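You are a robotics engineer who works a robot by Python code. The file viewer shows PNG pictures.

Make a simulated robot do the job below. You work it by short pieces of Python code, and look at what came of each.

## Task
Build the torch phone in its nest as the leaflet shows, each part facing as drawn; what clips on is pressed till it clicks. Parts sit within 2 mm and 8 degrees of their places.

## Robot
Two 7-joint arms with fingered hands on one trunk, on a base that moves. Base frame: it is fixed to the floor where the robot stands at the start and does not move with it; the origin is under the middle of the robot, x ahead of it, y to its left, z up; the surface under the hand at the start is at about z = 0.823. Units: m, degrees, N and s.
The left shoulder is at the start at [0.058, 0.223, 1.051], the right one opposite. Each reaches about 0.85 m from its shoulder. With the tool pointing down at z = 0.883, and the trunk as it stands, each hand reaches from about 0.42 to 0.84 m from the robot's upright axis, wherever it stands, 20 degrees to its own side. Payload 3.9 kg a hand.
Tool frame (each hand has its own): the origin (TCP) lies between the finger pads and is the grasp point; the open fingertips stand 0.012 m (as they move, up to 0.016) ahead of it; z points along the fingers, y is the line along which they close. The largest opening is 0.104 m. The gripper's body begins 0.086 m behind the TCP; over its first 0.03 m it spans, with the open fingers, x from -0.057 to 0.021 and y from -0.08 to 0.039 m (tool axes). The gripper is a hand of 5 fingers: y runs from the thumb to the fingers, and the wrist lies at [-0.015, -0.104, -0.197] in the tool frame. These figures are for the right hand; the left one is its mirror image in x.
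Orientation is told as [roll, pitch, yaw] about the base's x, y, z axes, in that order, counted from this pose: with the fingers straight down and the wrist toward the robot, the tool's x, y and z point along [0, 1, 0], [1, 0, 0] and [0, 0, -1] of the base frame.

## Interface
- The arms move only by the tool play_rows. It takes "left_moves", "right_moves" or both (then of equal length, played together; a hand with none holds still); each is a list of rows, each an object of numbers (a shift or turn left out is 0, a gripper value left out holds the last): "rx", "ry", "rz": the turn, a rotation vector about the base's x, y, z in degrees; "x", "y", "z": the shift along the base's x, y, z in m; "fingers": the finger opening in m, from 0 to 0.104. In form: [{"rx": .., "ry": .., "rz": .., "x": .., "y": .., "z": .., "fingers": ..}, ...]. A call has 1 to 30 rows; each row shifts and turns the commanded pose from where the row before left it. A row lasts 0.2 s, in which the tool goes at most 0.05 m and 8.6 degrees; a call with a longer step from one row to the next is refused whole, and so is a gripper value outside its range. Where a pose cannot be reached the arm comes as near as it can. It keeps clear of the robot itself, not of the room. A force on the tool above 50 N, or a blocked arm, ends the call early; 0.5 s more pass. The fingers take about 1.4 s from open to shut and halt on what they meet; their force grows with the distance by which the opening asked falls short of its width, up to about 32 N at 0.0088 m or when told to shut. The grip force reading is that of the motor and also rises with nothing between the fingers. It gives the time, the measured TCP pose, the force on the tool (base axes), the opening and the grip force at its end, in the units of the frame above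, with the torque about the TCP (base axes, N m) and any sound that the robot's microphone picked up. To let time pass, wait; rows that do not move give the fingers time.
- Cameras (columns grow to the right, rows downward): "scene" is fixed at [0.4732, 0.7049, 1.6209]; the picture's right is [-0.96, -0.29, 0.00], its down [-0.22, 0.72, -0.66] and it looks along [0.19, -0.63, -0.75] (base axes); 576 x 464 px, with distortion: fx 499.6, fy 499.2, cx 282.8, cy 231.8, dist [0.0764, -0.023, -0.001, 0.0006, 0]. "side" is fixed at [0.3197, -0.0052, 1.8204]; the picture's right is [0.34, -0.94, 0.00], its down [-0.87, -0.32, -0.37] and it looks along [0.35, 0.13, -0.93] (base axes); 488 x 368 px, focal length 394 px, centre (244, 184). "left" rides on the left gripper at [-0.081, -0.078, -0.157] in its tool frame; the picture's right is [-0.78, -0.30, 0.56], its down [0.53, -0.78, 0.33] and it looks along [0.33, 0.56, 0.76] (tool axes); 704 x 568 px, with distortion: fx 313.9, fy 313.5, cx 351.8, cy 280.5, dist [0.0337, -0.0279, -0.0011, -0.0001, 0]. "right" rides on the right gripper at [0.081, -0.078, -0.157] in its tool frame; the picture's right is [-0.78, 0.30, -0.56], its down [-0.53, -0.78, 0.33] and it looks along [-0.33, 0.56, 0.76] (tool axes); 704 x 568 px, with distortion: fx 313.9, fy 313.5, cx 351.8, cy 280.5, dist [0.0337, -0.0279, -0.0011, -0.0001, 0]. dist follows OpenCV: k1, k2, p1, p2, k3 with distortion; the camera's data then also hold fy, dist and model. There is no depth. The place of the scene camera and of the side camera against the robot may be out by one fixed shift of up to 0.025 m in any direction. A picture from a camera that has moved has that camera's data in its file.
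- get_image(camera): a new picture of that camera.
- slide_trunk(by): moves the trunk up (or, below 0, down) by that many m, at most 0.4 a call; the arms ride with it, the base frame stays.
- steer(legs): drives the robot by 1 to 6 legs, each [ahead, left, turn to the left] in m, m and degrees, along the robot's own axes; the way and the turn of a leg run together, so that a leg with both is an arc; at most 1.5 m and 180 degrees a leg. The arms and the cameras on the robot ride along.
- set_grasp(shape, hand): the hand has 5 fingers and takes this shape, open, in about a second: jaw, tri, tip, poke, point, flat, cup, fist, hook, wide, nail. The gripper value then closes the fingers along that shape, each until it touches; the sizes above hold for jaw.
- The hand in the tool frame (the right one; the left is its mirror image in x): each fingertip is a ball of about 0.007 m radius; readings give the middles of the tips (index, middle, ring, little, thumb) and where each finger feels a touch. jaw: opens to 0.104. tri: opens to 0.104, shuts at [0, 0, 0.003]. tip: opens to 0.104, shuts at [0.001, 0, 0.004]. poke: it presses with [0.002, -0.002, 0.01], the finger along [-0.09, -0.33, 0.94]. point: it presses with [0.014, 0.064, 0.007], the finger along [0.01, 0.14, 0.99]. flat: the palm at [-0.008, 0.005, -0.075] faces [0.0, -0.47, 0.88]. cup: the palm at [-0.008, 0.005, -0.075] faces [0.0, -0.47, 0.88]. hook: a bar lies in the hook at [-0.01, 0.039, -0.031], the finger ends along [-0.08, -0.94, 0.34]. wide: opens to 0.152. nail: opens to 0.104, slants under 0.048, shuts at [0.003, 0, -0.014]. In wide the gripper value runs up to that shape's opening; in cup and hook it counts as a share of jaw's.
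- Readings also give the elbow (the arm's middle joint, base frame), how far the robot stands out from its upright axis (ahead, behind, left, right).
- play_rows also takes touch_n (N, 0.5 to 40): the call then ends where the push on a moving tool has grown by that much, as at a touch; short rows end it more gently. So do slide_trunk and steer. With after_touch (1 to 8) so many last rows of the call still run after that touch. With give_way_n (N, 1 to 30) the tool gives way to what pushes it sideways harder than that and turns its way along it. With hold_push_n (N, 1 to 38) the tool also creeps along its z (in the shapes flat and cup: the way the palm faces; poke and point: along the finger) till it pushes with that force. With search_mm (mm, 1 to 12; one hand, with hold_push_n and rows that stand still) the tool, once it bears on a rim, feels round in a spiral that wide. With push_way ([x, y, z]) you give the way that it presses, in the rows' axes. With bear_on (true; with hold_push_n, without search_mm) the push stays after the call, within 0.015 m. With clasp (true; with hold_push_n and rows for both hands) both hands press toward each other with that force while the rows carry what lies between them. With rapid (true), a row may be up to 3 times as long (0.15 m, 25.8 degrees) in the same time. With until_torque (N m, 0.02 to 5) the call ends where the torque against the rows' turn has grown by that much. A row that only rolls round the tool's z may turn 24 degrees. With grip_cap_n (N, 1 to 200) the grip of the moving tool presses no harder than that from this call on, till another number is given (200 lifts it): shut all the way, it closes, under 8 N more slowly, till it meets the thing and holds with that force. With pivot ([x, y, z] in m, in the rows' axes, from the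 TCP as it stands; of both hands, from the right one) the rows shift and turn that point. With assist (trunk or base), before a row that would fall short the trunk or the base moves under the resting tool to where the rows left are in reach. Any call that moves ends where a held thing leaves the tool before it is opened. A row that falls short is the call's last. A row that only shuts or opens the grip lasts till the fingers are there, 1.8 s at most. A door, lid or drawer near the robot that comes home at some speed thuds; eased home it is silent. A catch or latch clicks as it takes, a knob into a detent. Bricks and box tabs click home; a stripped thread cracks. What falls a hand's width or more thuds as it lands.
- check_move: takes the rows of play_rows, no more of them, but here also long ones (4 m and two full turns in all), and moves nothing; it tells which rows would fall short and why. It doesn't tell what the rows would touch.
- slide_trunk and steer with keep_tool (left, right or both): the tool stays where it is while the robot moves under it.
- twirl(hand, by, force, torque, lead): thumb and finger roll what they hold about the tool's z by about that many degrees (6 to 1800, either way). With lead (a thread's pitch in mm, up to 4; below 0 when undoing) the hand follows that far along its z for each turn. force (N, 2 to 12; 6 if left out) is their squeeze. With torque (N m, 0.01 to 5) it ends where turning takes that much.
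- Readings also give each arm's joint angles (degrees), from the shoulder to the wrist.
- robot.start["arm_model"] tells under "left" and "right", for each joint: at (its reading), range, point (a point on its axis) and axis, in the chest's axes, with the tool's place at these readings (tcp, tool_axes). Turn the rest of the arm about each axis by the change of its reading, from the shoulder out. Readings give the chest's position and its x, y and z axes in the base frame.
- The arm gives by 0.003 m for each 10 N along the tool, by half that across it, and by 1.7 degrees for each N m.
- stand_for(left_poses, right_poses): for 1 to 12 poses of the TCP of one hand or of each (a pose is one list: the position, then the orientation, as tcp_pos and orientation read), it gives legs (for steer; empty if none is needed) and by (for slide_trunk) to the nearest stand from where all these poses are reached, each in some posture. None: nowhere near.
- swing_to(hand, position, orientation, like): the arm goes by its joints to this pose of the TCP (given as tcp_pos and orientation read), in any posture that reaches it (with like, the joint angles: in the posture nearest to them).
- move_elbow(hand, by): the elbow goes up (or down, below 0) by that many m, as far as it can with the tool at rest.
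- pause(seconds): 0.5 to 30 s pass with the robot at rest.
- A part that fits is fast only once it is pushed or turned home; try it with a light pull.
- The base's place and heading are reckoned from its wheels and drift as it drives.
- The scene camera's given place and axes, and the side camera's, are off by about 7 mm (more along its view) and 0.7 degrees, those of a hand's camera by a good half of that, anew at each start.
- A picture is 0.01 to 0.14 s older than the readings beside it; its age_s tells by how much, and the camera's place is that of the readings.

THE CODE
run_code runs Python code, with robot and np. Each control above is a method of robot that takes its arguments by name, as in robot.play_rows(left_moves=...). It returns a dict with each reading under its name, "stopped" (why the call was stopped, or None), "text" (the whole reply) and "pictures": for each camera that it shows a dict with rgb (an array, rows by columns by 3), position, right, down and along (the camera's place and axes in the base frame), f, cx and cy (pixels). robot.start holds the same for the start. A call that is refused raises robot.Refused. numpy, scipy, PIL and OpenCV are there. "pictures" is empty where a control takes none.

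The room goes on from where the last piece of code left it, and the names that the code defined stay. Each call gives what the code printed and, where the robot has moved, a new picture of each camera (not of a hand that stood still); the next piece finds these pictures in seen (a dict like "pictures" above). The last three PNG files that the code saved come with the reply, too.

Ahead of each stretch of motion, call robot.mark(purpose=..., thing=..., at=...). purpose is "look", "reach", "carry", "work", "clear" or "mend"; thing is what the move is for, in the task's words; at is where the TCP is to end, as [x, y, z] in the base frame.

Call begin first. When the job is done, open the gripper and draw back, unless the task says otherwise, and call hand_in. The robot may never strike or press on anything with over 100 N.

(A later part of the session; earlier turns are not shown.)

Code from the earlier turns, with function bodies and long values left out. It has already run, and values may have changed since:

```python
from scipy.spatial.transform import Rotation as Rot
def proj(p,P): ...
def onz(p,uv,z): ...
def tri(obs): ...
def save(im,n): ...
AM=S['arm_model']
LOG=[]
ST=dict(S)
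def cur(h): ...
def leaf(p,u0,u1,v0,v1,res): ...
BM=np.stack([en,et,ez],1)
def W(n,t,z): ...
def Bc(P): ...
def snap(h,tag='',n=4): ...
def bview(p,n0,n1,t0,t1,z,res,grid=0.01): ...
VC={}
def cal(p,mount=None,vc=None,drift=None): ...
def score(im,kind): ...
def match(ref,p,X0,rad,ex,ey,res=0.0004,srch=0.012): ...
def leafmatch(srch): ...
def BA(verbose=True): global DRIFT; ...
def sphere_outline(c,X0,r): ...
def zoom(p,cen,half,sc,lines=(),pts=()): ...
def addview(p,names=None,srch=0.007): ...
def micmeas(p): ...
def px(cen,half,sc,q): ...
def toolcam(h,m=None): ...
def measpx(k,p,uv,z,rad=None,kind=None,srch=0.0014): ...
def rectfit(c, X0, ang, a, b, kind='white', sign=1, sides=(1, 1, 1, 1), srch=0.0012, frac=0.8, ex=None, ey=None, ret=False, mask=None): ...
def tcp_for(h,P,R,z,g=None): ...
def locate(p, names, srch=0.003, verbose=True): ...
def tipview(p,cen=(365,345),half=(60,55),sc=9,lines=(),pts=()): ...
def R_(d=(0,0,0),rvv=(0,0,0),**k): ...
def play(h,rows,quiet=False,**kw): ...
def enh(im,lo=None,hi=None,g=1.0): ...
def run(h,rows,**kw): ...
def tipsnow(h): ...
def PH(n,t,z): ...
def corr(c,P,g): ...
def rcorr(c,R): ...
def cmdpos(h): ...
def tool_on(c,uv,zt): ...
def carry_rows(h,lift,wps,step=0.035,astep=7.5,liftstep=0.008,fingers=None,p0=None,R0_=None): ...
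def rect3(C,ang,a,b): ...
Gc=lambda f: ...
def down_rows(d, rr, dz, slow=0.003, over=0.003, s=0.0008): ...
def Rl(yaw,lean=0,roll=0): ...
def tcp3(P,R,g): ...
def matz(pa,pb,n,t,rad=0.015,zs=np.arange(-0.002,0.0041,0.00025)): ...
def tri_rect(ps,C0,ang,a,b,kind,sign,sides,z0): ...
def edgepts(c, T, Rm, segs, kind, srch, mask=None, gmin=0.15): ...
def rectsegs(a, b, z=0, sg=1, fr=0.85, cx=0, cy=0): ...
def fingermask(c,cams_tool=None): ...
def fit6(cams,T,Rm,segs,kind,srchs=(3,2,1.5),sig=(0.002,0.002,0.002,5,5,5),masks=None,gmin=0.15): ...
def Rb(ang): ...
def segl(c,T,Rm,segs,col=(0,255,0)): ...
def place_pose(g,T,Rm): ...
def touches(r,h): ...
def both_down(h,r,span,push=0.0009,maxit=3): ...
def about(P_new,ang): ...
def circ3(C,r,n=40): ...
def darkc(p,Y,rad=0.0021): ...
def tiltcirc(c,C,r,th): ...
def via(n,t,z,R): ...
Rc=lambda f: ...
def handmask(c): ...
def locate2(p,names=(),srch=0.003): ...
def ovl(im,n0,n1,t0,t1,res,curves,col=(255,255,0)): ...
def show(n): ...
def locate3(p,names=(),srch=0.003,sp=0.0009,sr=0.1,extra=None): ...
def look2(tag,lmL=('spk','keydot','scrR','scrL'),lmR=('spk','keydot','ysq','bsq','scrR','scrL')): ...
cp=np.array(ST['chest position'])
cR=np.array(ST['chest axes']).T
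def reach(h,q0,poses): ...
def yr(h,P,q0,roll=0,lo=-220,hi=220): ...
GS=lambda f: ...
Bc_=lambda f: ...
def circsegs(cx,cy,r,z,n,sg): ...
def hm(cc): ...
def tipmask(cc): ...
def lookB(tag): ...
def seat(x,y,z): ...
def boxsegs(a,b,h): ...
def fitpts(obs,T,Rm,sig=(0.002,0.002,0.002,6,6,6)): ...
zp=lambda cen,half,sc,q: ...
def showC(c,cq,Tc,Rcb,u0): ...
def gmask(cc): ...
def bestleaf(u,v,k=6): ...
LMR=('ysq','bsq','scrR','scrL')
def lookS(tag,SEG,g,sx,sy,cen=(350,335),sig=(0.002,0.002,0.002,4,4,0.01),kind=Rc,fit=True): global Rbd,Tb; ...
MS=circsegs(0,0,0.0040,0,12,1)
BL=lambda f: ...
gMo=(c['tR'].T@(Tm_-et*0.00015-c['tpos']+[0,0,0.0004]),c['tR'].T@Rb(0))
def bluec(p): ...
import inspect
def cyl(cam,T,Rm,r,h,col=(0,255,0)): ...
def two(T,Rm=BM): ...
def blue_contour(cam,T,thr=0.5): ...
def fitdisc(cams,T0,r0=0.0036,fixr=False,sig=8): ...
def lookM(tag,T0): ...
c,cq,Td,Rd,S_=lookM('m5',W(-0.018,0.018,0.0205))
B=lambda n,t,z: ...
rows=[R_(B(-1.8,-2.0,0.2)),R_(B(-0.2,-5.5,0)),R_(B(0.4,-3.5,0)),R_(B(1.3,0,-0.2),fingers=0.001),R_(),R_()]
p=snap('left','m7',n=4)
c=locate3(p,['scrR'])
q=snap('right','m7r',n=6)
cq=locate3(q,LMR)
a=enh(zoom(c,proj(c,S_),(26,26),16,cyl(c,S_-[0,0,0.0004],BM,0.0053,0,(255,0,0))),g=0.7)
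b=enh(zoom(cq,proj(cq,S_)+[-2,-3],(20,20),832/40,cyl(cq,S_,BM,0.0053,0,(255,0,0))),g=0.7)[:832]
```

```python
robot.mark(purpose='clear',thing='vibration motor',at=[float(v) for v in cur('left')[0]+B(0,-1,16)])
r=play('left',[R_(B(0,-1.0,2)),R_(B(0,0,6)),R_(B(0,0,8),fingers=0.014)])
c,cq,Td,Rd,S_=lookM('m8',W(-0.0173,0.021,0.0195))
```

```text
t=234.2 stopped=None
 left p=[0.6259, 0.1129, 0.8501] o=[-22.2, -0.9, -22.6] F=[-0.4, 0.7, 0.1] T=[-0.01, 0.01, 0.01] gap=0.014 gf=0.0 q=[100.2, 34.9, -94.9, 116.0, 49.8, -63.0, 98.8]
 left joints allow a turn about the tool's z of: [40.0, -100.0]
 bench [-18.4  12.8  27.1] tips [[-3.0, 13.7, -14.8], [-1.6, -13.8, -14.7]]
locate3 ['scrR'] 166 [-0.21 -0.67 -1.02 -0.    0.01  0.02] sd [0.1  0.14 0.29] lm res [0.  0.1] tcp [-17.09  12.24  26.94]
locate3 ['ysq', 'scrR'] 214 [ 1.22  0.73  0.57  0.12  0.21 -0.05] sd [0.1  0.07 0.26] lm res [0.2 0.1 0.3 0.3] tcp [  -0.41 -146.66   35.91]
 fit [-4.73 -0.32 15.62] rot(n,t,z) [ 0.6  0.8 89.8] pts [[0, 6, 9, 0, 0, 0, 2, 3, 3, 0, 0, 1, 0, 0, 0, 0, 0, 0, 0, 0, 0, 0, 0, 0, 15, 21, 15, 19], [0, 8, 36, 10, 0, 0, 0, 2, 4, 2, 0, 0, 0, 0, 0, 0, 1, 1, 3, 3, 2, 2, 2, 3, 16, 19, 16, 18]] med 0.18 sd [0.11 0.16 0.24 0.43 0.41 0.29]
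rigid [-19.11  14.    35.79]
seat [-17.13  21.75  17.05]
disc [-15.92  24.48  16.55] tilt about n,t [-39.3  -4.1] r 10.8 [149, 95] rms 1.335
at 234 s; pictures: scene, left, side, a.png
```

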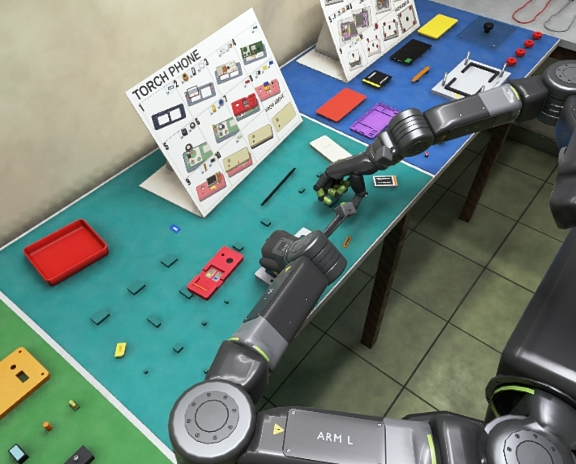

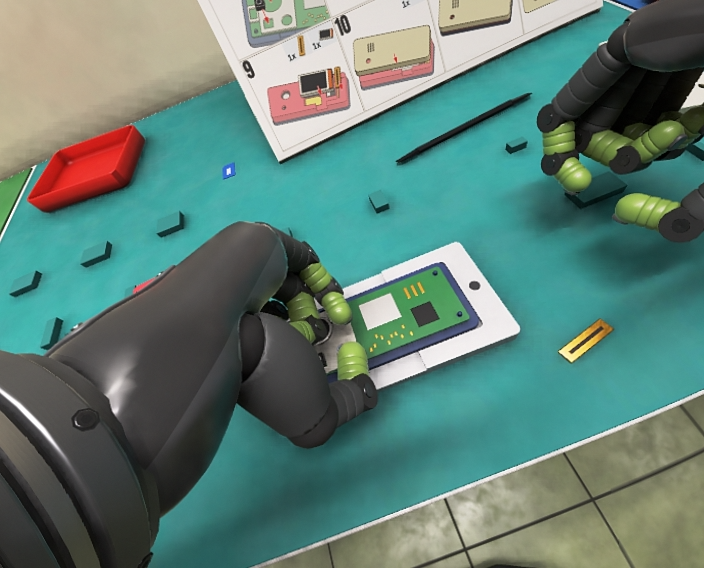

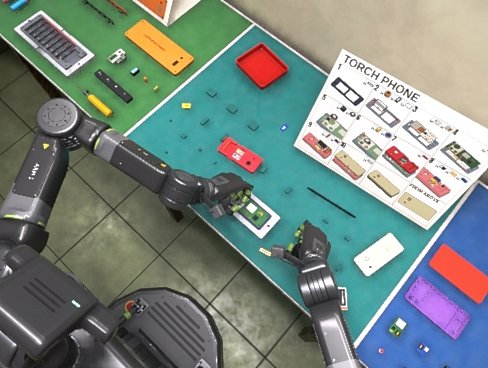

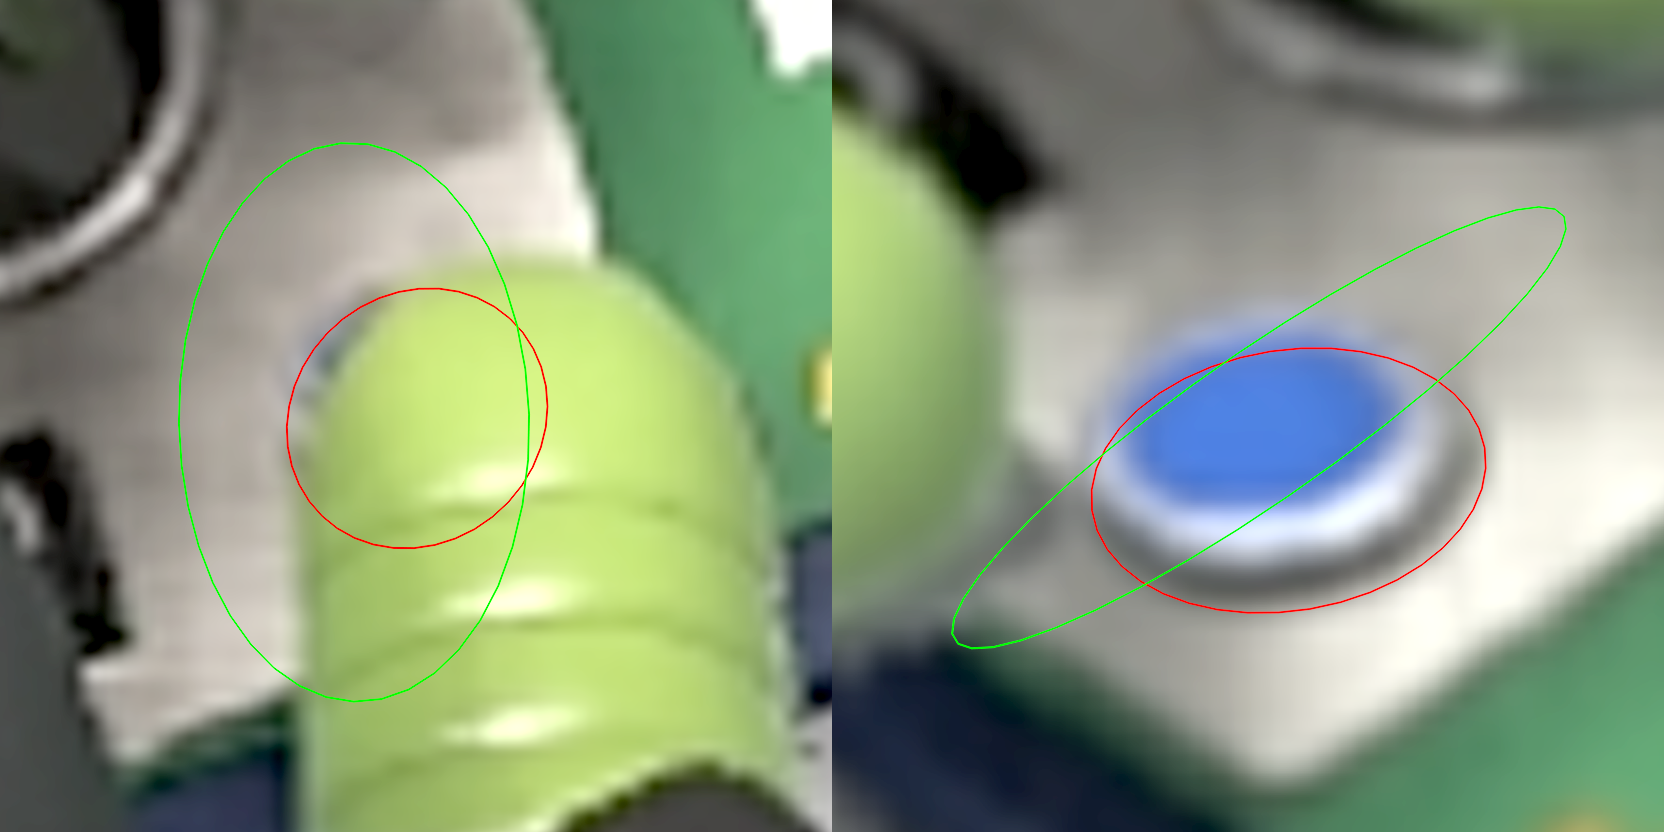

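```python
Td,Rd,rd=fitdisc([cq],W(-0.0173,0.0218,0.0194),r0=0.00355,fixr=True,sig=30)
print((Bc(onz(cq,proj(cq,Td),0.823+0.0194))*1000).round(2), (Bc(onz(cq,proj(cq,Td),0.823+0.019))*1000).round(2), Bc(S_)*1000)
save(enh(zoom(cq,proj(cq,W(-0.005,0.025,0.017)),(60,45),10),g=0.7),'a.png')
for t in (67,68,69): print(t, LOG[t]['tag'] if t<len(LOG) else None)
print([ (p['id'],p['tag']) for p in LOG][-60:])
```

```text
disc [-17.17  21.62  19.78] tilt about n,t [ 2.  -1.6] r 3.55 [95] rms 0.045
[-17.04  21.94  19.4 ] [-16.91  22.28  19.  ] [-17.1304  21.7477  17.0534]
67 l44
68 disp1
69 disp1r
[(111, 'cam2'), (112, 'cam3'), (113, 'cam4'), (114, 'cam4r'), (115, 'cam4r2'), (116, 'cam4l2'), (117, 'cam5'), (118, 'cam5r'), (119, 'cam6'), (120, 'cam6r'), (121, 'spk1'), (122, 'spk1r'), (123, 'spk2'), (124, 'spk3'), (125, 'spk4'), (126, 'spk4r'), (127, 'spk5'), (128, 'spk5r'), (129, 'spk6'), (130, 'spk6r'), (131, 'led1'), (132, 'led1r'), (133, 'led2'), (134, 'led2r'), (135, 'led3'), (136, 'led3r'), (137, 'led4'), (138, 'led4r'), (139, 'led5'), (140, 'led5r'), (141, 'led6'), (142, 'led6r'), (143, 'led7'), (144, 'led7r'), (145, 'led8'), (146, 'led8r'), (147, 'mot1'), (148, 'mot1r'), (149, 'mot2'), (150, 'mot3'), (151, 'mot4'), (152, 'mot5'), (153, 'm0'), (154, 'm0r'), (155, 'm1'), (156, 'm1r'), (157, 'm2'), (158, 'm2r'), (159, 'm3'), (160, 'm3r'), (161, 'm4'), (162, 'm4r'), (163, 'm5'), (164, 'm5r'), (165, 'm6'), (166, 'm6r'), (167, 'm7'), (168, 'm7r'), (169, 'm8'), (170, 'm8r')]
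at 234 s; pictures: a.png
```

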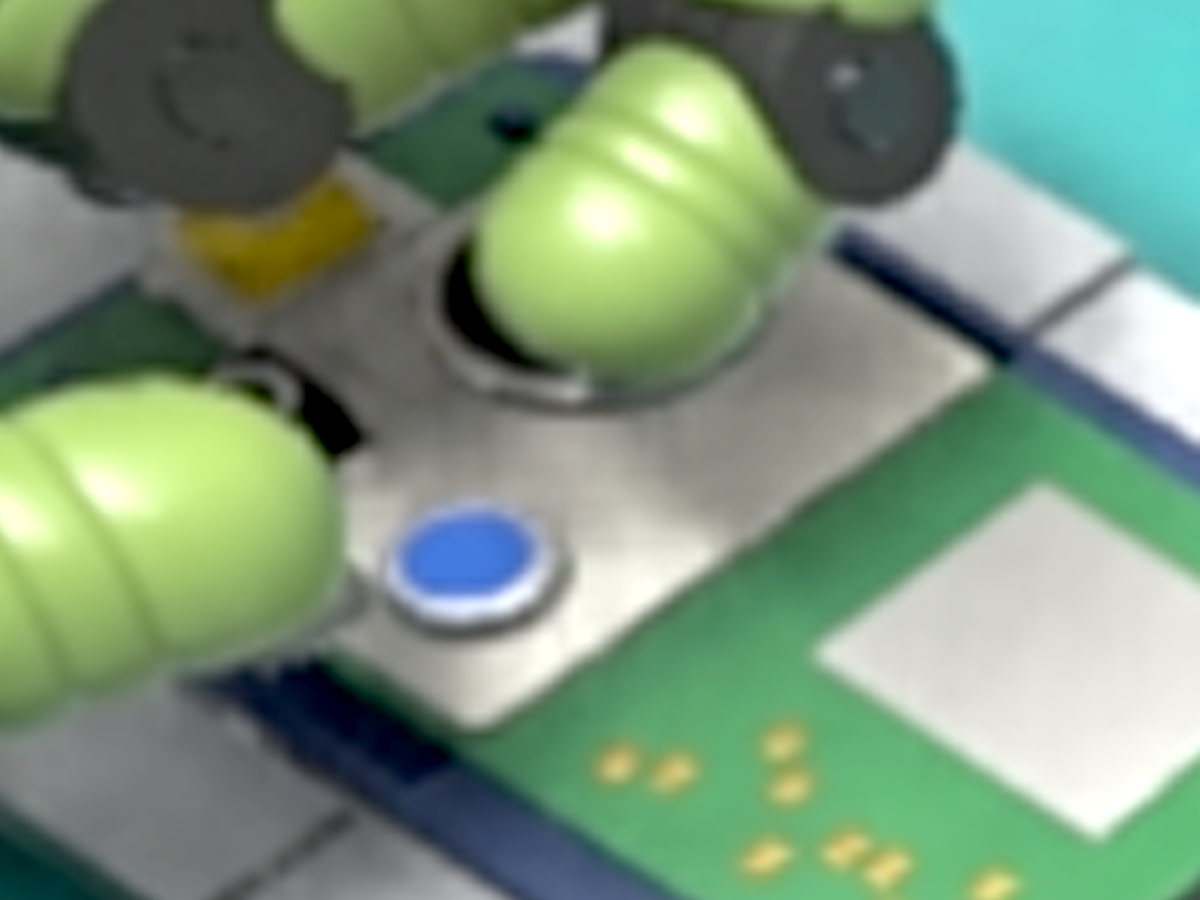

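```python
pt=W(-0.0155,0.0182,0.0126)
robot.mark(purpose='work',thing='vibration motor',at=[float(v) for v in pt])
d=pt-c['tpos']; print(Bc(pt)*1000, BM.T@d*1000)
rows=[R_([d[0]*0.6,d[1]*0.6,-0.002],fingers=0.001),R_([d[0]*0.4,d[1]*0.4,-0.004]),R_([0,0,-0.003]),R_([0,0,-0.002])]+[R_([0,0,-0.0007])]*10
r=play('left',rows,touch_n=4.0)
print(r.get('heard'))
c=locate3(snap('left','m9',n=3),['scrR'])
print([(Bc(c['tpos']+c['tR']@np.array(t))*1000).round(1) for t in touches(r,'left') if t is not None and len(t)])
```

```text
[-15.5  18.2  12.6] [  1.5947   5.9552 -14.3368]
t=237.4 stopped=None
 left p=[0.6305, 0.1163, 0.8348] o=[-22.2, -1.0, -22.6] F=[-0.4, 0.9, 3.1] T=[0.01, 0.02, 0.02] gap=0.0 gf=2.2 q=[99.3, 35.7, -96.6, 115.6, 47.8, -60.9, 99.1]
 left_touch: [-, -, -, -, [-0.0017, -0.0052, -0.0086]] | left joints allow a turn about the tool's z of: [40.0, -110.0]
 bench [-15.5  17.7  11.8] tips [[-3.6, 4.0, -13.3], [-2.7, -6.9, -14.8]]
None
locate3 ['scrR'] 178 [ 0.22 -0.11 -0.44  0.03  0.   -0.  ] sd [0.1  0.14 0.26] lm res [0.  0.2] tcp [-14.08  18.22  11.38]
[array([-19.4,  19.9,  19.9])]
at 238 s; pictures: scene, left, side
```

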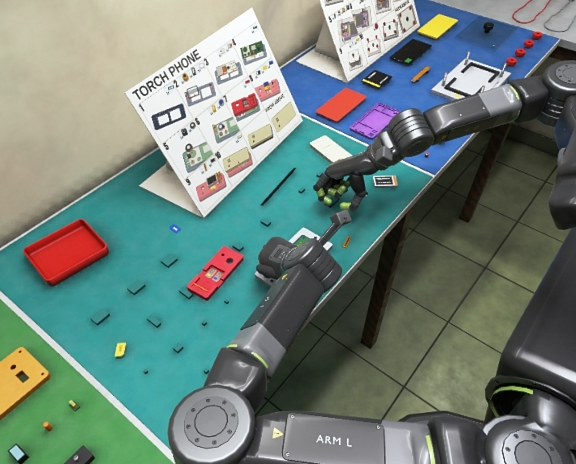

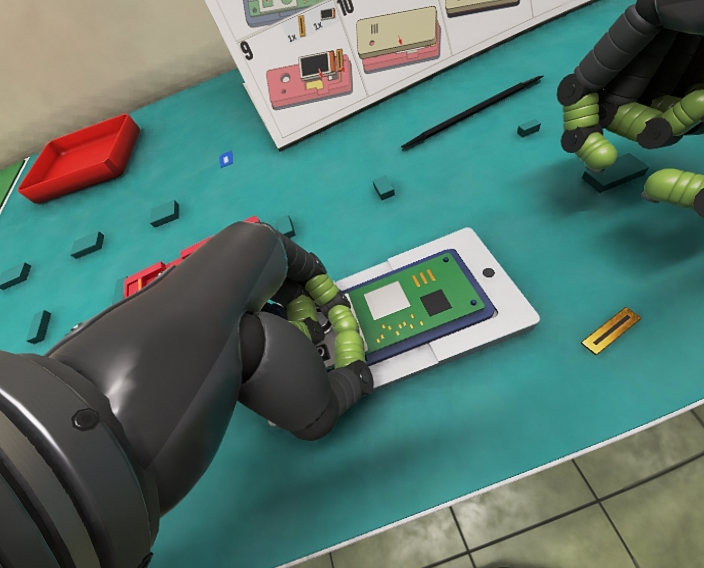

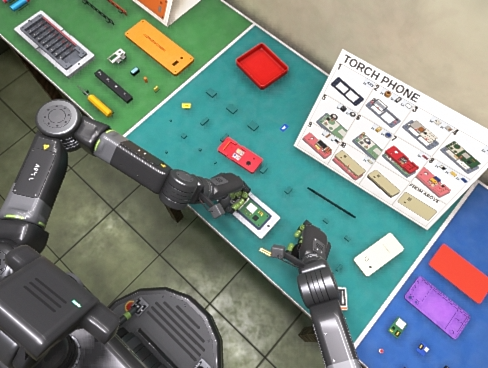

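```python
bl=bestleaf(0.26,0.16,6); print([x[:3] for x in bl])
im1=leaf(bl[0][3],0.0,0.42,0.10,0.302,0.00025)
save(im1,'b.png')
# best views of the mid-frame
Pm=W(0.100,0.122,0.010); cand=[]
for p in LOG:
    if not p.get('cam'): continue
    try: cc=cal(p)
    except Exception: continue
    u=proj(cc,Pm)
    if 60<u[0]<640 and 60<u[1]<510:
        pa_=cc['rgb'][int(u[1])-45:int(u[1])+45,int(u[0])-45:int(u[0])+45].astype(int); red=((pa_[...,0]-pa_[...,1])>70).sum()
        cand.append((red,p['id'],p['tag'],p['id'] in VC))
cand.sort(reverse=True); print(cand[:25])
```

```text
[(np.float64(1.23), 144, 'led7r'), (np.float64(1.23), 156, 'm1r'), (np.float64(1.23), 162, 'm4r'), (np.float64(1.23), 166, 'm6r'), (np.float64(1.23), 168, 'm7r'), (np.float64(1.23), 170, 'm8r')]
[(np.int64(4868), 147, 'mot1', True), (np.int64(4853), 150, 'mot3', True), (np.int64(4834), 149, 'mot2', True), (np.int64(4823), 151, 'mot4', True), (np.int64(4791), 152, 'mot5', False), (np.int64(4773), 153, 'm0', False), (np.int64(4658), 133, 'led2', True), (np.int64(4505), 131, 'led1', True), (np.int64(4048), 16, 'ear5', True), (np.int64(3949), 35, 'win11', True), (np.int64(3875), 99, 'brd9', True), (np.int64(3866), 111, 'cam2', True), (np.int64(3830), 17, 'ear6', True), (np.int64(3765), 105, 'brd12', True), (np.int64(3757), 107, 'brd13', True), (np.int64(3750), 50, 'mic3', True), (np.int64(3747), 34, 'win10', True), (np.int64(3736), 110, 'cam1r', True), (np.int64(3735), 101, 'brd10', True), (np.int64(3724), 148, 'mot1r', True), (np.int64(3722), 120, 'cam6r', True), (np.int64(3720), 103, 'brd11', True), (np.int64(3716), 56, 'mic7', True), (np.int64(3716), 22, 'win1', True), (np.int64(3715), 32, 'win8', True)]
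at 238 s; pictures: b.png
```

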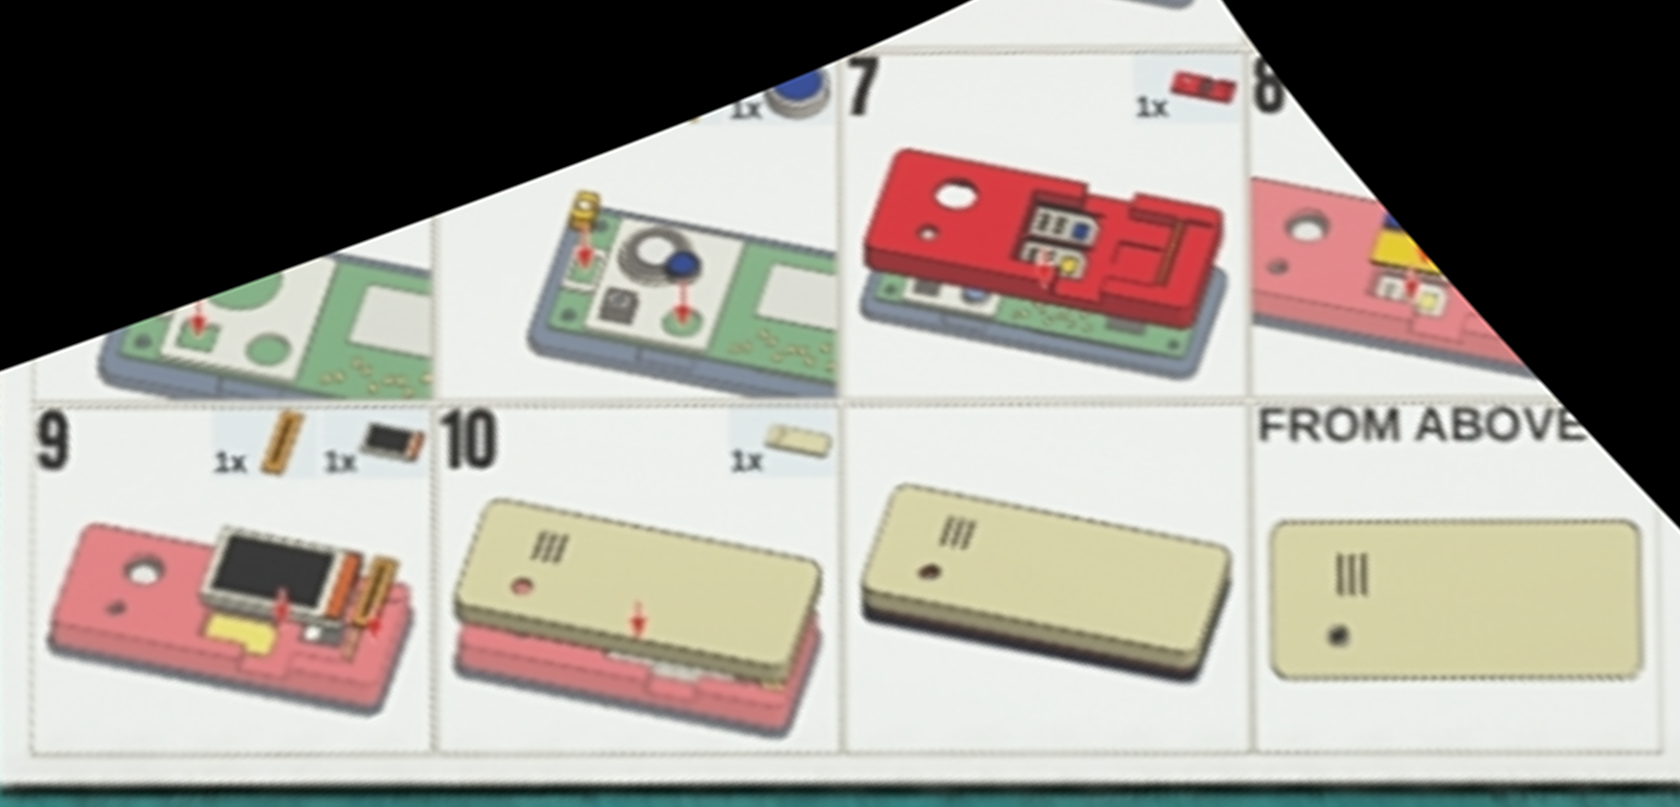

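```python
c147=cal(LOG[147]); c133=cal(LOG[133]); c110=cal(LOG[110]); c148=cal(LOG[148]); c99=cal(LOG[99])
for cc in (c147,c133,c110,c148,c99): print(cc['tag'],(Bc(cc['position'])*1000).round(0),proj(cc,Pm).round(0))
save(enh(zoom(c147,proj(c147,Pm),(115,80),7.5),g=0.8),'a.png')
save(np.vstack([bview(cc,0.06,0.14,0.045,0.20,0.013,0.000125) for cc in (c147,c133)]),'b.png')
save(enh(zoom(c110,proj(c110,Pm),(100,70),8.5),g=0.8),'c.png')
```

```text
mot1 [-40. 200. 184.] [452. 214.]
led2 [-43. 140. 178.] [371. 241.]
cam1r [ -79. -139.  211.] [153. 109.]
mot1r [ -79. -139.  210.] [153. 109.]
brd9 [-77.  31. 190.] [261. 177.]
at 238 s; pictures: a.png, b.png, c.png
```

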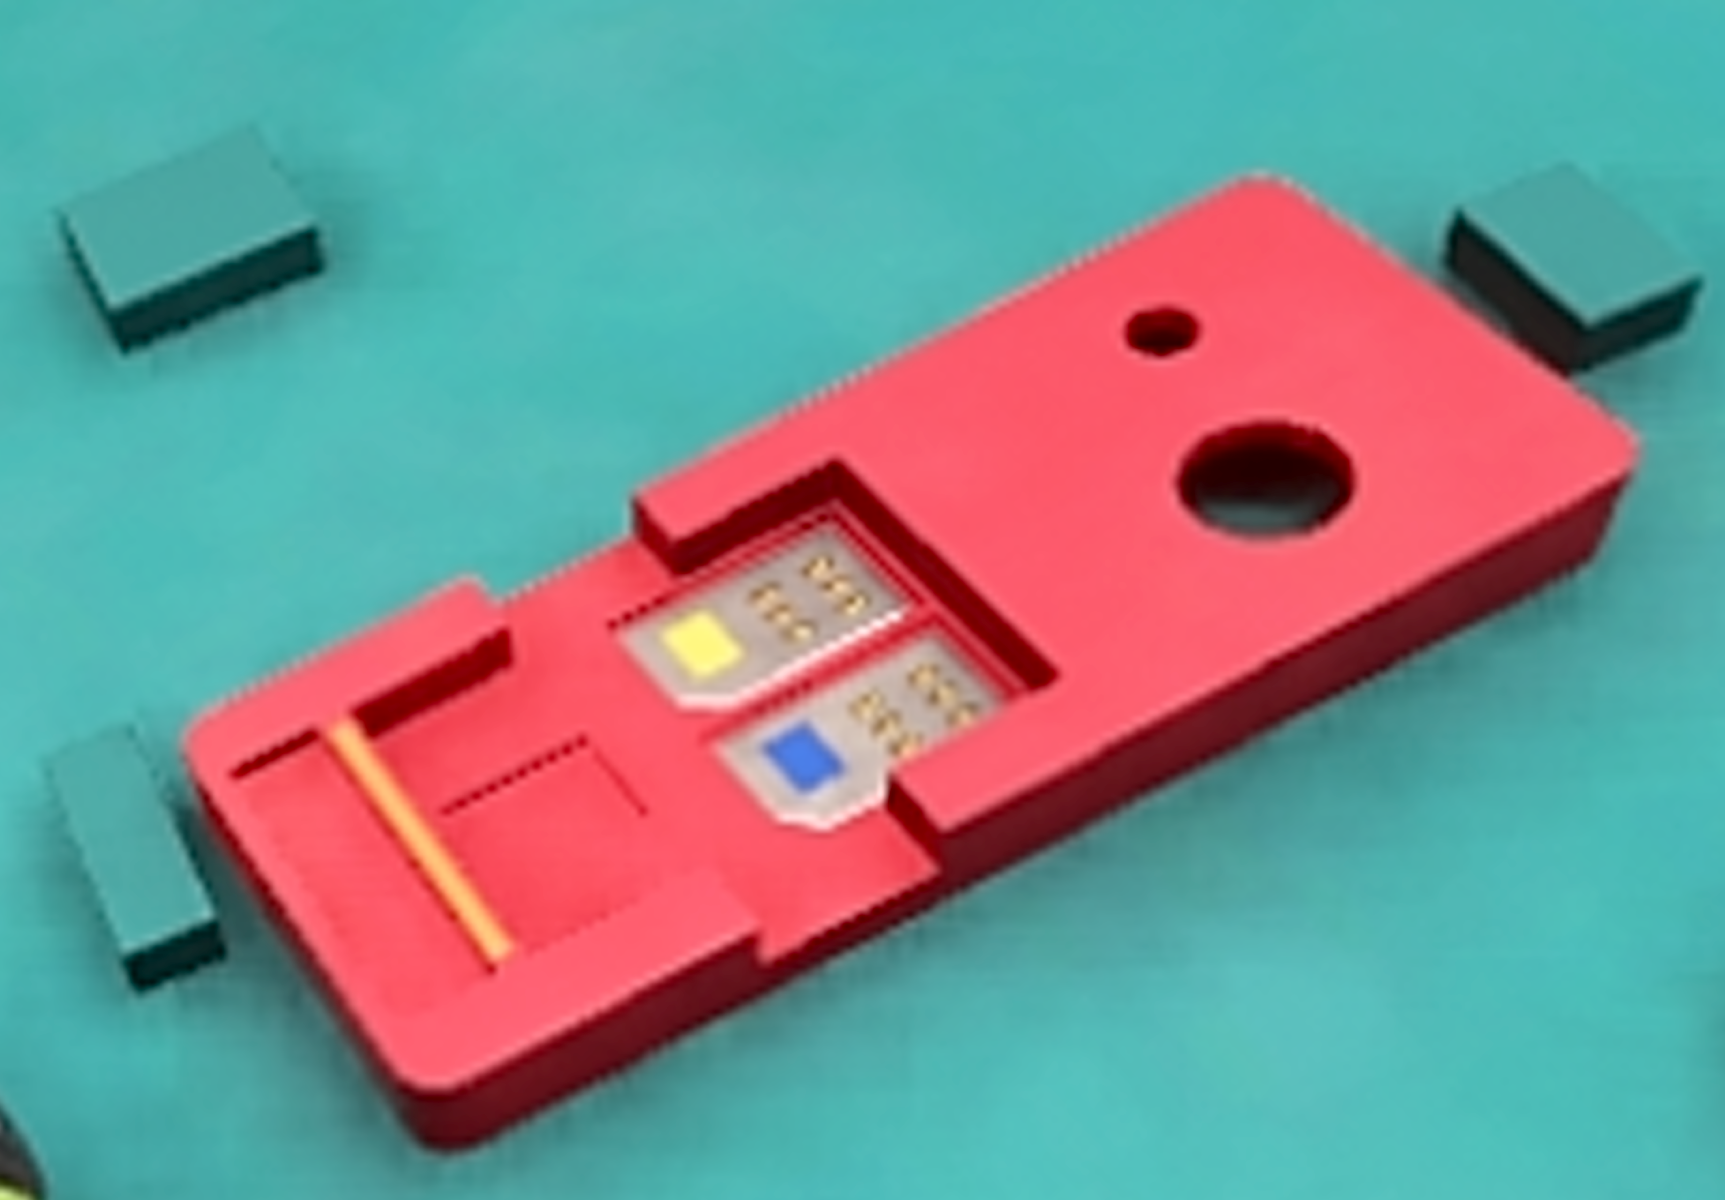

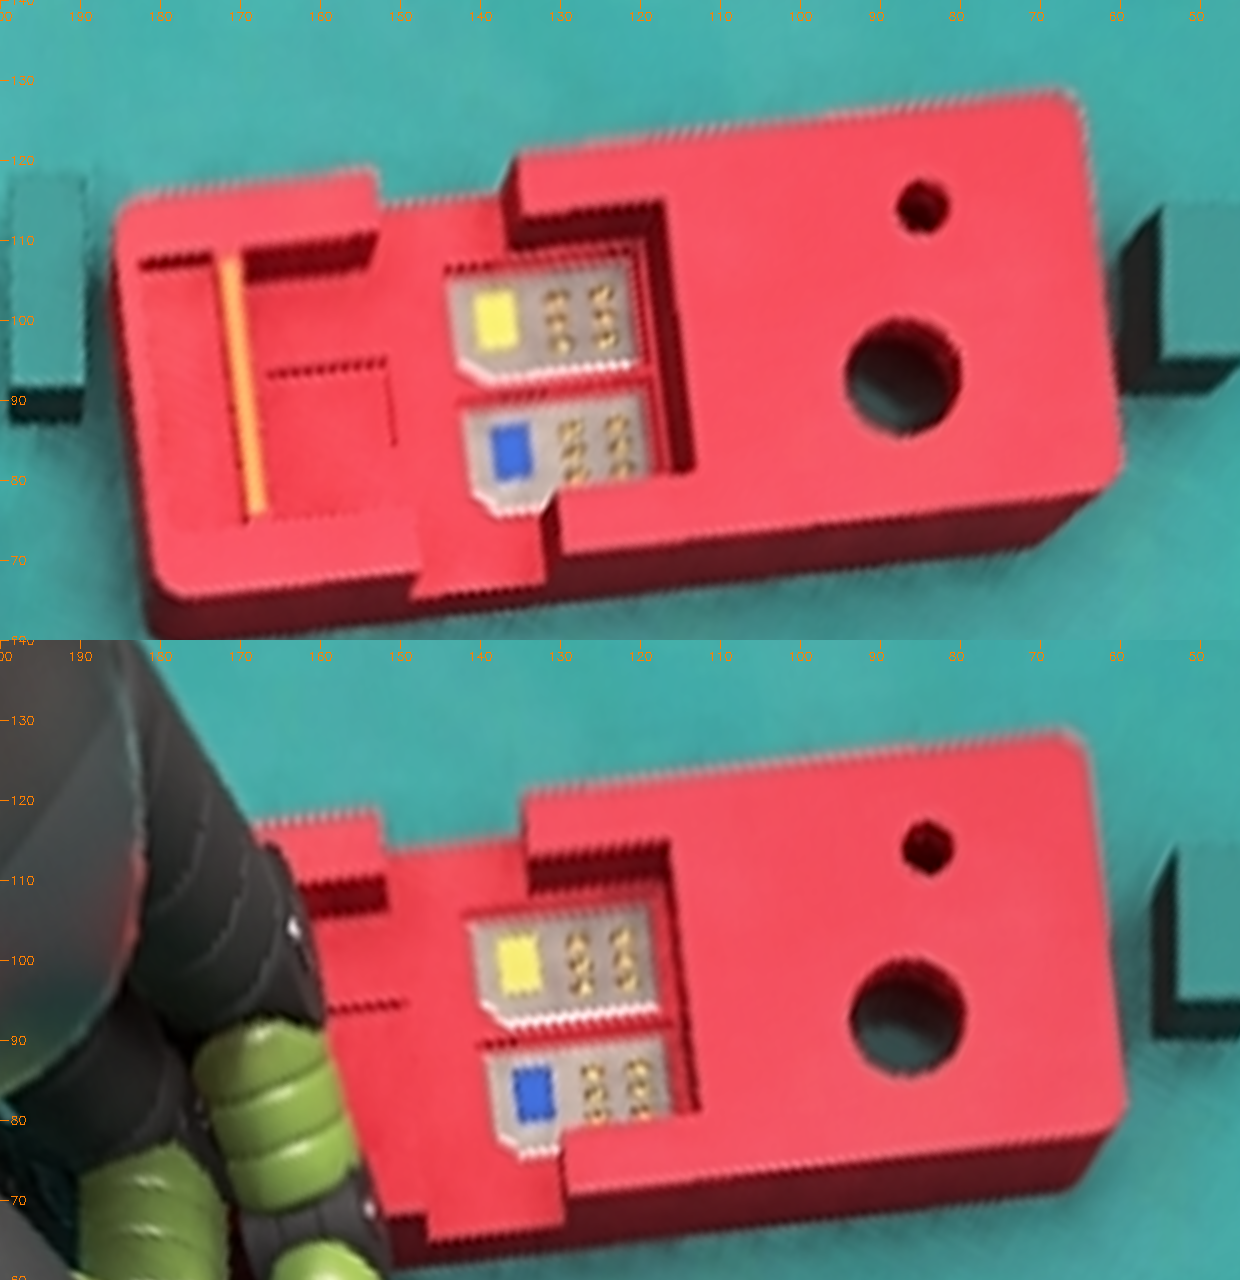

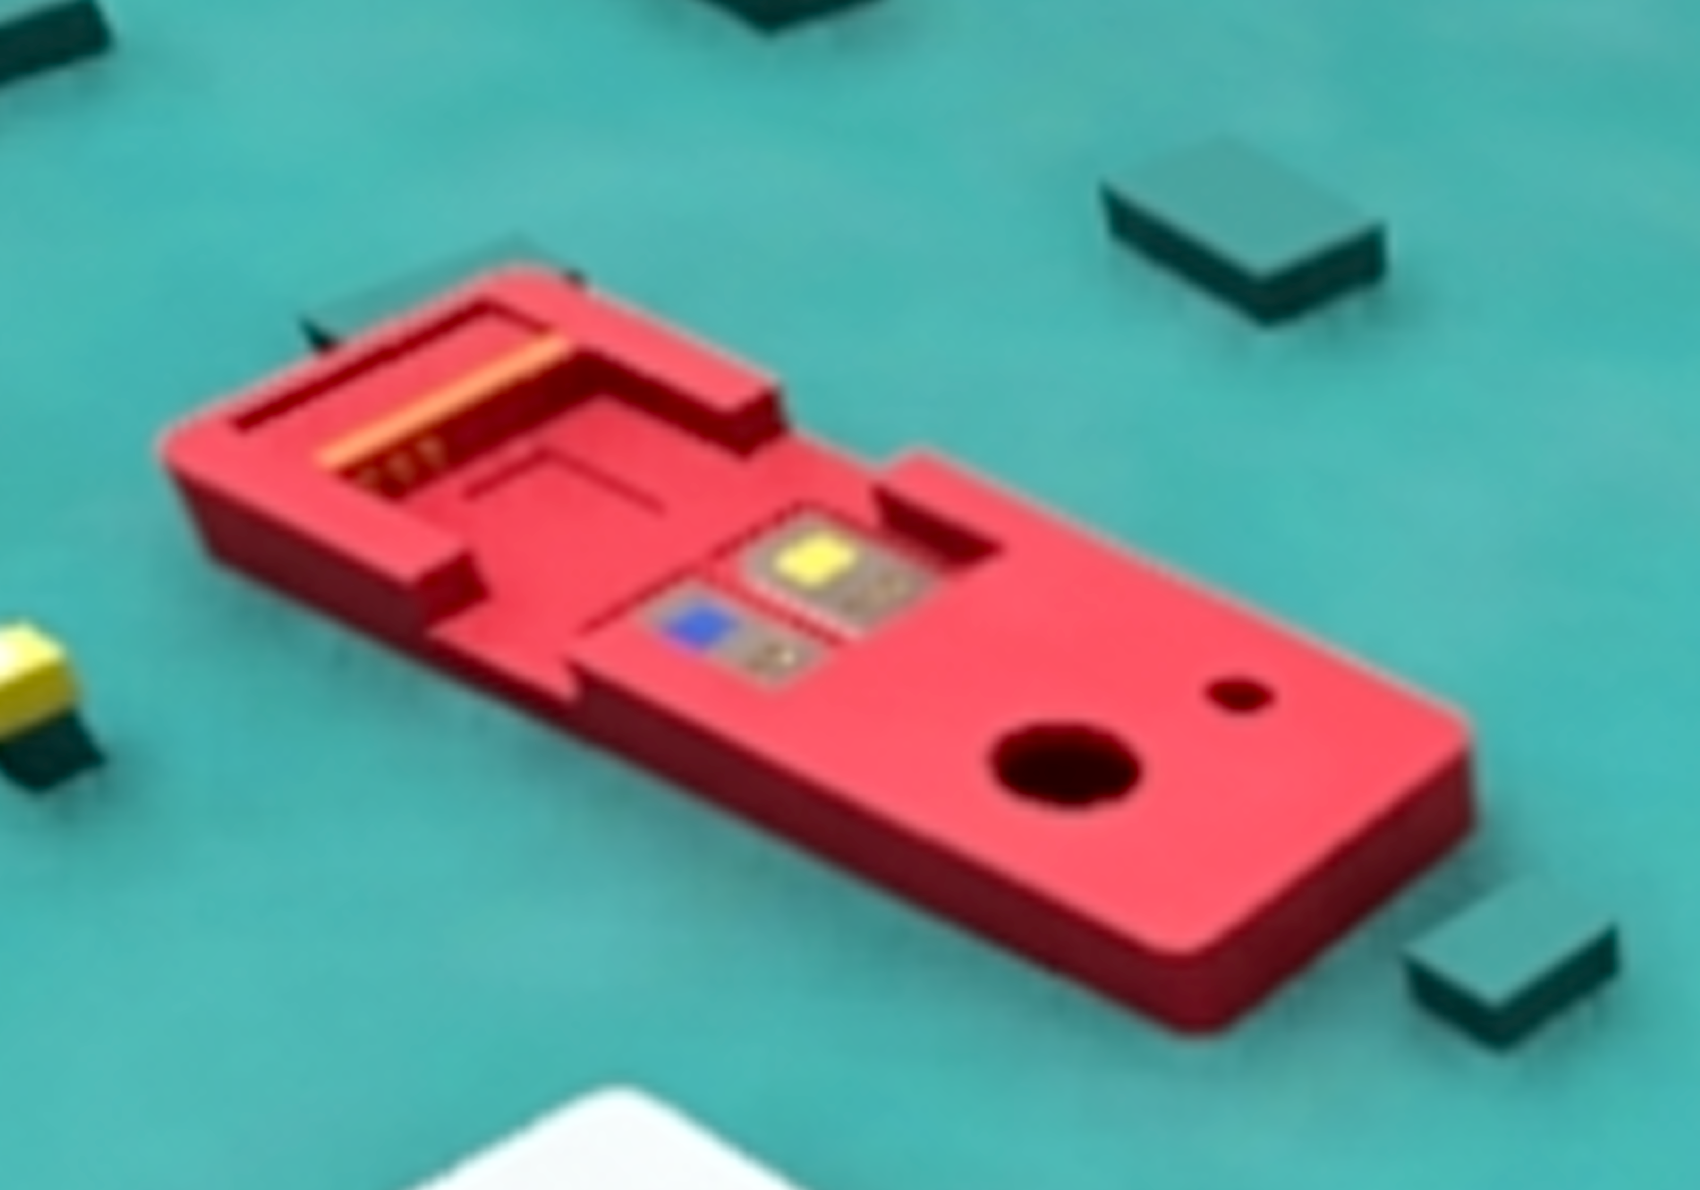

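```python
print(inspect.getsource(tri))
ua=lambda x,y: proj(c147,Pm)-[115,80]+np.array([x,y])/7.5
uc=lambda x,y: proj(c110,Pm)-[100,70]+np.array([x,y])/8.5
F={'small':((1162,331),(1240,694)),'big':((1267,481),(1066,764)),'bayFR':((838,458),(1003,547)),'nFRo':((633,497),(920,450)),'nFRi':((670,546),(872,483)),
 'nNRo':((945,832),(565,657)),'nNRob':((941,868),(577,700)),'nNLo':((757,935),(417,588)),'nNLob':((762,965),(427,632)),'nFLo':((473,578),(777,385)),'nFLi':((511,628),(731,417)),'nFLib':((513,662),(745,457)),
 'antFL':((228,775),(486,296)),'sd':((440,812),(547,448)),'ysq':((700,647),(817,558)),'bsq':((805,757),(698,627))}
FP={}
for k,(a,b) in F.items():
    o=tri([c147,c110],[ua(*a),uc(*b)]); o=o[0] if isinstance(o,tuple) else o
    FP[k]=o; print(k,(Bc(o)*1000).round(1),(proj(c147,o)-ua(*a)).round(1),(proj(c110,o)-uc(*b)).round(1))
```

```text
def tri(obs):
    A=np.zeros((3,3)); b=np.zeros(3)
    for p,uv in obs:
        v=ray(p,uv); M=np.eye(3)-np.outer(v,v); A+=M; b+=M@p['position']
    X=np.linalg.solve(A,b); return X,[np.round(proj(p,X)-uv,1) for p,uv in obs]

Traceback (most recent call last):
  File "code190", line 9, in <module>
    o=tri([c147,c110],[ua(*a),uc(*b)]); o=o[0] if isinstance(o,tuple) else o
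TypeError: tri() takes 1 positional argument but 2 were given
at 238 s; pictures: none, as the robot has not moved
```

```python
for k,(a,b) in F.items():
    o,res=tri([(c147,ua(*a)),(c110,uc(*b))]); FP[k]=o; print(k,(Bc(o)*1000).round(1),res)
redk=lambda im: im[...,0]-im[...,1]
for z in (0.011,0.012,0.013):
  for cc in (c147,c110):
    print(z,cc['tag'],end=' ')
    for nm in ('big','small'):
        u=(ua if cc is c147 else uc)(*F[nm][0 if cc is c147 else 1]); print((Bc(onz(cc,u,0.823+z))*1000).round(1),end=' ')
    print()
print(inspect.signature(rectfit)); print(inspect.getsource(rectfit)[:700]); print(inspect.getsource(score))
```

```text
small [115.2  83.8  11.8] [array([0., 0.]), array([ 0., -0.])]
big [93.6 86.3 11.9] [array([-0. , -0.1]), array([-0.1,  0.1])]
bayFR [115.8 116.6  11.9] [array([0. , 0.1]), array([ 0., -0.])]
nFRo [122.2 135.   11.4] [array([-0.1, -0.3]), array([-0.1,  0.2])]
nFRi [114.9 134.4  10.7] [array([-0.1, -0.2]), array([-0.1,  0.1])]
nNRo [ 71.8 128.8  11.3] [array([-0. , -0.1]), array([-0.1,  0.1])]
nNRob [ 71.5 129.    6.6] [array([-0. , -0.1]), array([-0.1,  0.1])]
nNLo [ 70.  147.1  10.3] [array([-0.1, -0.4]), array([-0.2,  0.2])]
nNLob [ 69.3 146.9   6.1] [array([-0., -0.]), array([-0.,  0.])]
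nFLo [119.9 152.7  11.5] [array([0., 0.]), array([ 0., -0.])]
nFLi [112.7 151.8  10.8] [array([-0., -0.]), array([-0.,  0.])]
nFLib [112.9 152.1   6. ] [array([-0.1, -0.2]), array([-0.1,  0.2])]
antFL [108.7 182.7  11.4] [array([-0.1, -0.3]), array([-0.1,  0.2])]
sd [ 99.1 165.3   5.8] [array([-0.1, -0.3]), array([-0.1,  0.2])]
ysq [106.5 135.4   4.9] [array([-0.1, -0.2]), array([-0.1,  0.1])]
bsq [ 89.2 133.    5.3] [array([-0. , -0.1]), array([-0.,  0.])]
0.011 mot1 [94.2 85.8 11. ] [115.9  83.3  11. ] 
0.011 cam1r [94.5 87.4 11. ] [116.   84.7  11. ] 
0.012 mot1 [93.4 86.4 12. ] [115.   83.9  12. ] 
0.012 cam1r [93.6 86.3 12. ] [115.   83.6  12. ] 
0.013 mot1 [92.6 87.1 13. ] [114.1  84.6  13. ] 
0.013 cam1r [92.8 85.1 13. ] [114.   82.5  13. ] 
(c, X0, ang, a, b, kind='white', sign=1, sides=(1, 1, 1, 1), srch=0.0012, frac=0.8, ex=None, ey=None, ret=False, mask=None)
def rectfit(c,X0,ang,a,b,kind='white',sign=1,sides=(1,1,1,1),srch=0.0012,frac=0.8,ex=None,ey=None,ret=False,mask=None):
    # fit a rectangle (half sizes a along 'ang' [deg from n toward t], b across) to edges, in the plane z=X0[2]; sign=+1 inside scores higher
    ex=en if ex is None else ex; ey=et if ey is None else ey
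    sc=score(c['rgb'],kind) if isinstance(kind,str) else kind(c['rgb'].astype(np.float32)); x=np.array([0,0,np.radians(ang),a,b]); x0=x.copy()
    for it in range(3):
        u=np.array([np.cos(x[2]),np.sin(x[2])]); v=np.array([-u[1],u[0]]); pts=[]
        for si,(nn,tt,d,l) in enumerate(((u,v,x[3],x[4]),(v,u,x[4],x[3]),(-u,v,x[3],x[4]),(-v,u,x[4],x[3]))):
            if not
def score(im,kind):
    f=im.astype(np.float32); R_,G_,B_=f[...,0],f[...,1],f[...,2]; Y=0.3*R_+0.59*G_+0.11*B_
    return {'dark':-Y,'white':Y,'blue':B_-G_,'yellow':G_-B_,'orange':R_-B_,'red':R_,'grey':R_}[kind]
at 238 s; pictures: none, as the robot has not moved
```

```python
Rch=lambda im: im[...,0]
for cc in (c147,c110,c148):
    o=rectfit(cc,W(0.0985,0.1235,0.0118),97.3,0.0615,0.0252,kind=Rch,sign=1,sides=(1,(0.0+0.55,0.85),1,(-0.85,0.1)) if False else (1,1,1,1),srch=0.002)
    print(cc['tag'],o)
PF=o['C']
cp=np.array(ST['chest position']) if 'chest position' in ST else cp
print(cp,cR)
qL=ST['left_joint angles']
for nm,P in (('frame',W(0.0985,0.1235,0.010)),('nest',W(-0.005,-0.001,0.02))):
    for roll in (0,-22):
        print(nm,roll,yr('left',P,qL,roll))
print(np.array(AM['left']['range']))
```

```text
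mot1 {'C': array([0.7754, 0.1693, 0.8348]), 'b': array([ 98.11, 122.17,  11.8 ]), 'ang': 96.69, 'size': array([123.12,  51.25]), 'n': [68, 159, 68, 150], 'rms': 0.34}
cam1r {'C': array([0.7755, 0.1692, 0.8348]), 'b': array([ 98.27, 122.14,  11.8 ]), 'ang': 96.53, 'size': array([123.56,  51.87]), 'n': [69, 158, 69, 148], 'rms': 0.34}
mot1r {'C': array([0.7755, 0.1692, 0.8348]), 'b': array([ 98.22, 122.13,  11.8 ]), 'ang': 96.56, 'size': array([123.52,  51.83]), 'n': [69, 159, 69, 148], 'rms': 0.36}
[0.1669 0.2867 1.0541] [[ 0.9161  0.3711  0.152 ]
 [-0.3659  0.9286 -0.0616]
 [-0.164   0.0008  0.9865]]
frame 0 [(-110, [95, 12, -80, 27, 117, -94, -94]), (110, [101, -10, -110, 22, 85, -112, 135])]
frame -22 [(-70, [92, 15, -74, 28, 117, -87, -52]), (110, [101, 3, -101, 57, 67, -112, 166])]
nest 0 [(-190, [110, -18, -144, 26, 161, -112, -157]), (120, [113, -17, -127, 44, 124, -110, 169])]
nest -22 [(-120, [95, -4, -81, 27, 119, -107, -76]), (70, [101, 5, -96, 95, 59, -112, 162])]
[[ -66.  170.]
 [ -23.  147.]
 [-147.  147.]
 [   2.  144.]
 [-164.  164.]
 [-115.  115.]
 [-172.  172.]]
at 238 s; pictures: none, as the robot has not moved
```

```python
PF=W(0.09815,0.12215,0.0118); AF=96.6
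p,R=cur('left')
def chk(h,wps,n=28):
    p,R=cur(h); rows=[]; 
    for (P,Rw) in wps:
        rows.append(R_(P-p,np.degrees(Rot.from_matrix(Rw@R.T).as_rotvec()))); p,R=P,Rw
    c_=robot.check_move(**{h+'_moves':rows}); print(c_['text'][:1200]); return c_
Pn=W(-0.00485,-0.0009,0.024)
wp=[(p+[0,0,0.04],R),(PF+[0,0,0.04],Rl(6.6)),(PF,Rl(6.6)),(PF+[0,0,0.035],Rl(6.6))]
for s in np.linspace(0,1,9)[1:]:
    wp.append((PF+(Pn-PF)*min(1,s*1.4)*[1,1,0]+[0,0,0.035],Rl(6.6-186.6*s)))
wp.append((Pn,Rl(-180)))
c_=chk('left',wp)
q=reach('left',qL,[(str(i),P,Rw) for i,(P,Rw) in enumerate(wp)])
```

```text
every row is in reach
left fingertips at the last pose, as now bent (base frame): [[0.632, 0.099, 0.859], [0.633, 0.085, 0.896], [0.629, 0.069, 0.905], [0.626, 0.059, 0.91], [0.641, 0.095, 0.861]]
0 e=0 m=28 [103, 36, -94, 116, 54, -63, 97]
1 e=0 m=44 [108, 30, -99, 89, 63, -71, 72]
2 e=0 m=46 [105, 30, -101, 90, 59, -69, 74]
3 e=0 m=44 [108, 30, -99, 90, 62, -71, 72]
4 e=0 m=50 [107, 34, -97, 93, 69, -60, 49]
5 e=0 m=53 [103, 35, -92, 91, 82, -54, 19]
6 e=0 m=56 [98, 33, -85, 86, 97, -58, -13]
7 e=0 m=47 [95, 27, -80, 78, 108, -68, -40]
8 e=0 m=34 [94, 19, -77, 69, 114, -81, -63]
9 e=0 m=20 [95, 10, -77, 57, 117, -95, -84]
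10 e=0 m=5 [98, 0, -81, 42, 117, -110, -109]
11 e=0 m=3 [111, -13, -130, 29, 154, -112, -144]
12 e=0 m=5 [109, -13, -131, 29, 154, -110, -145]
at 238 s; pictures: scene, side
```

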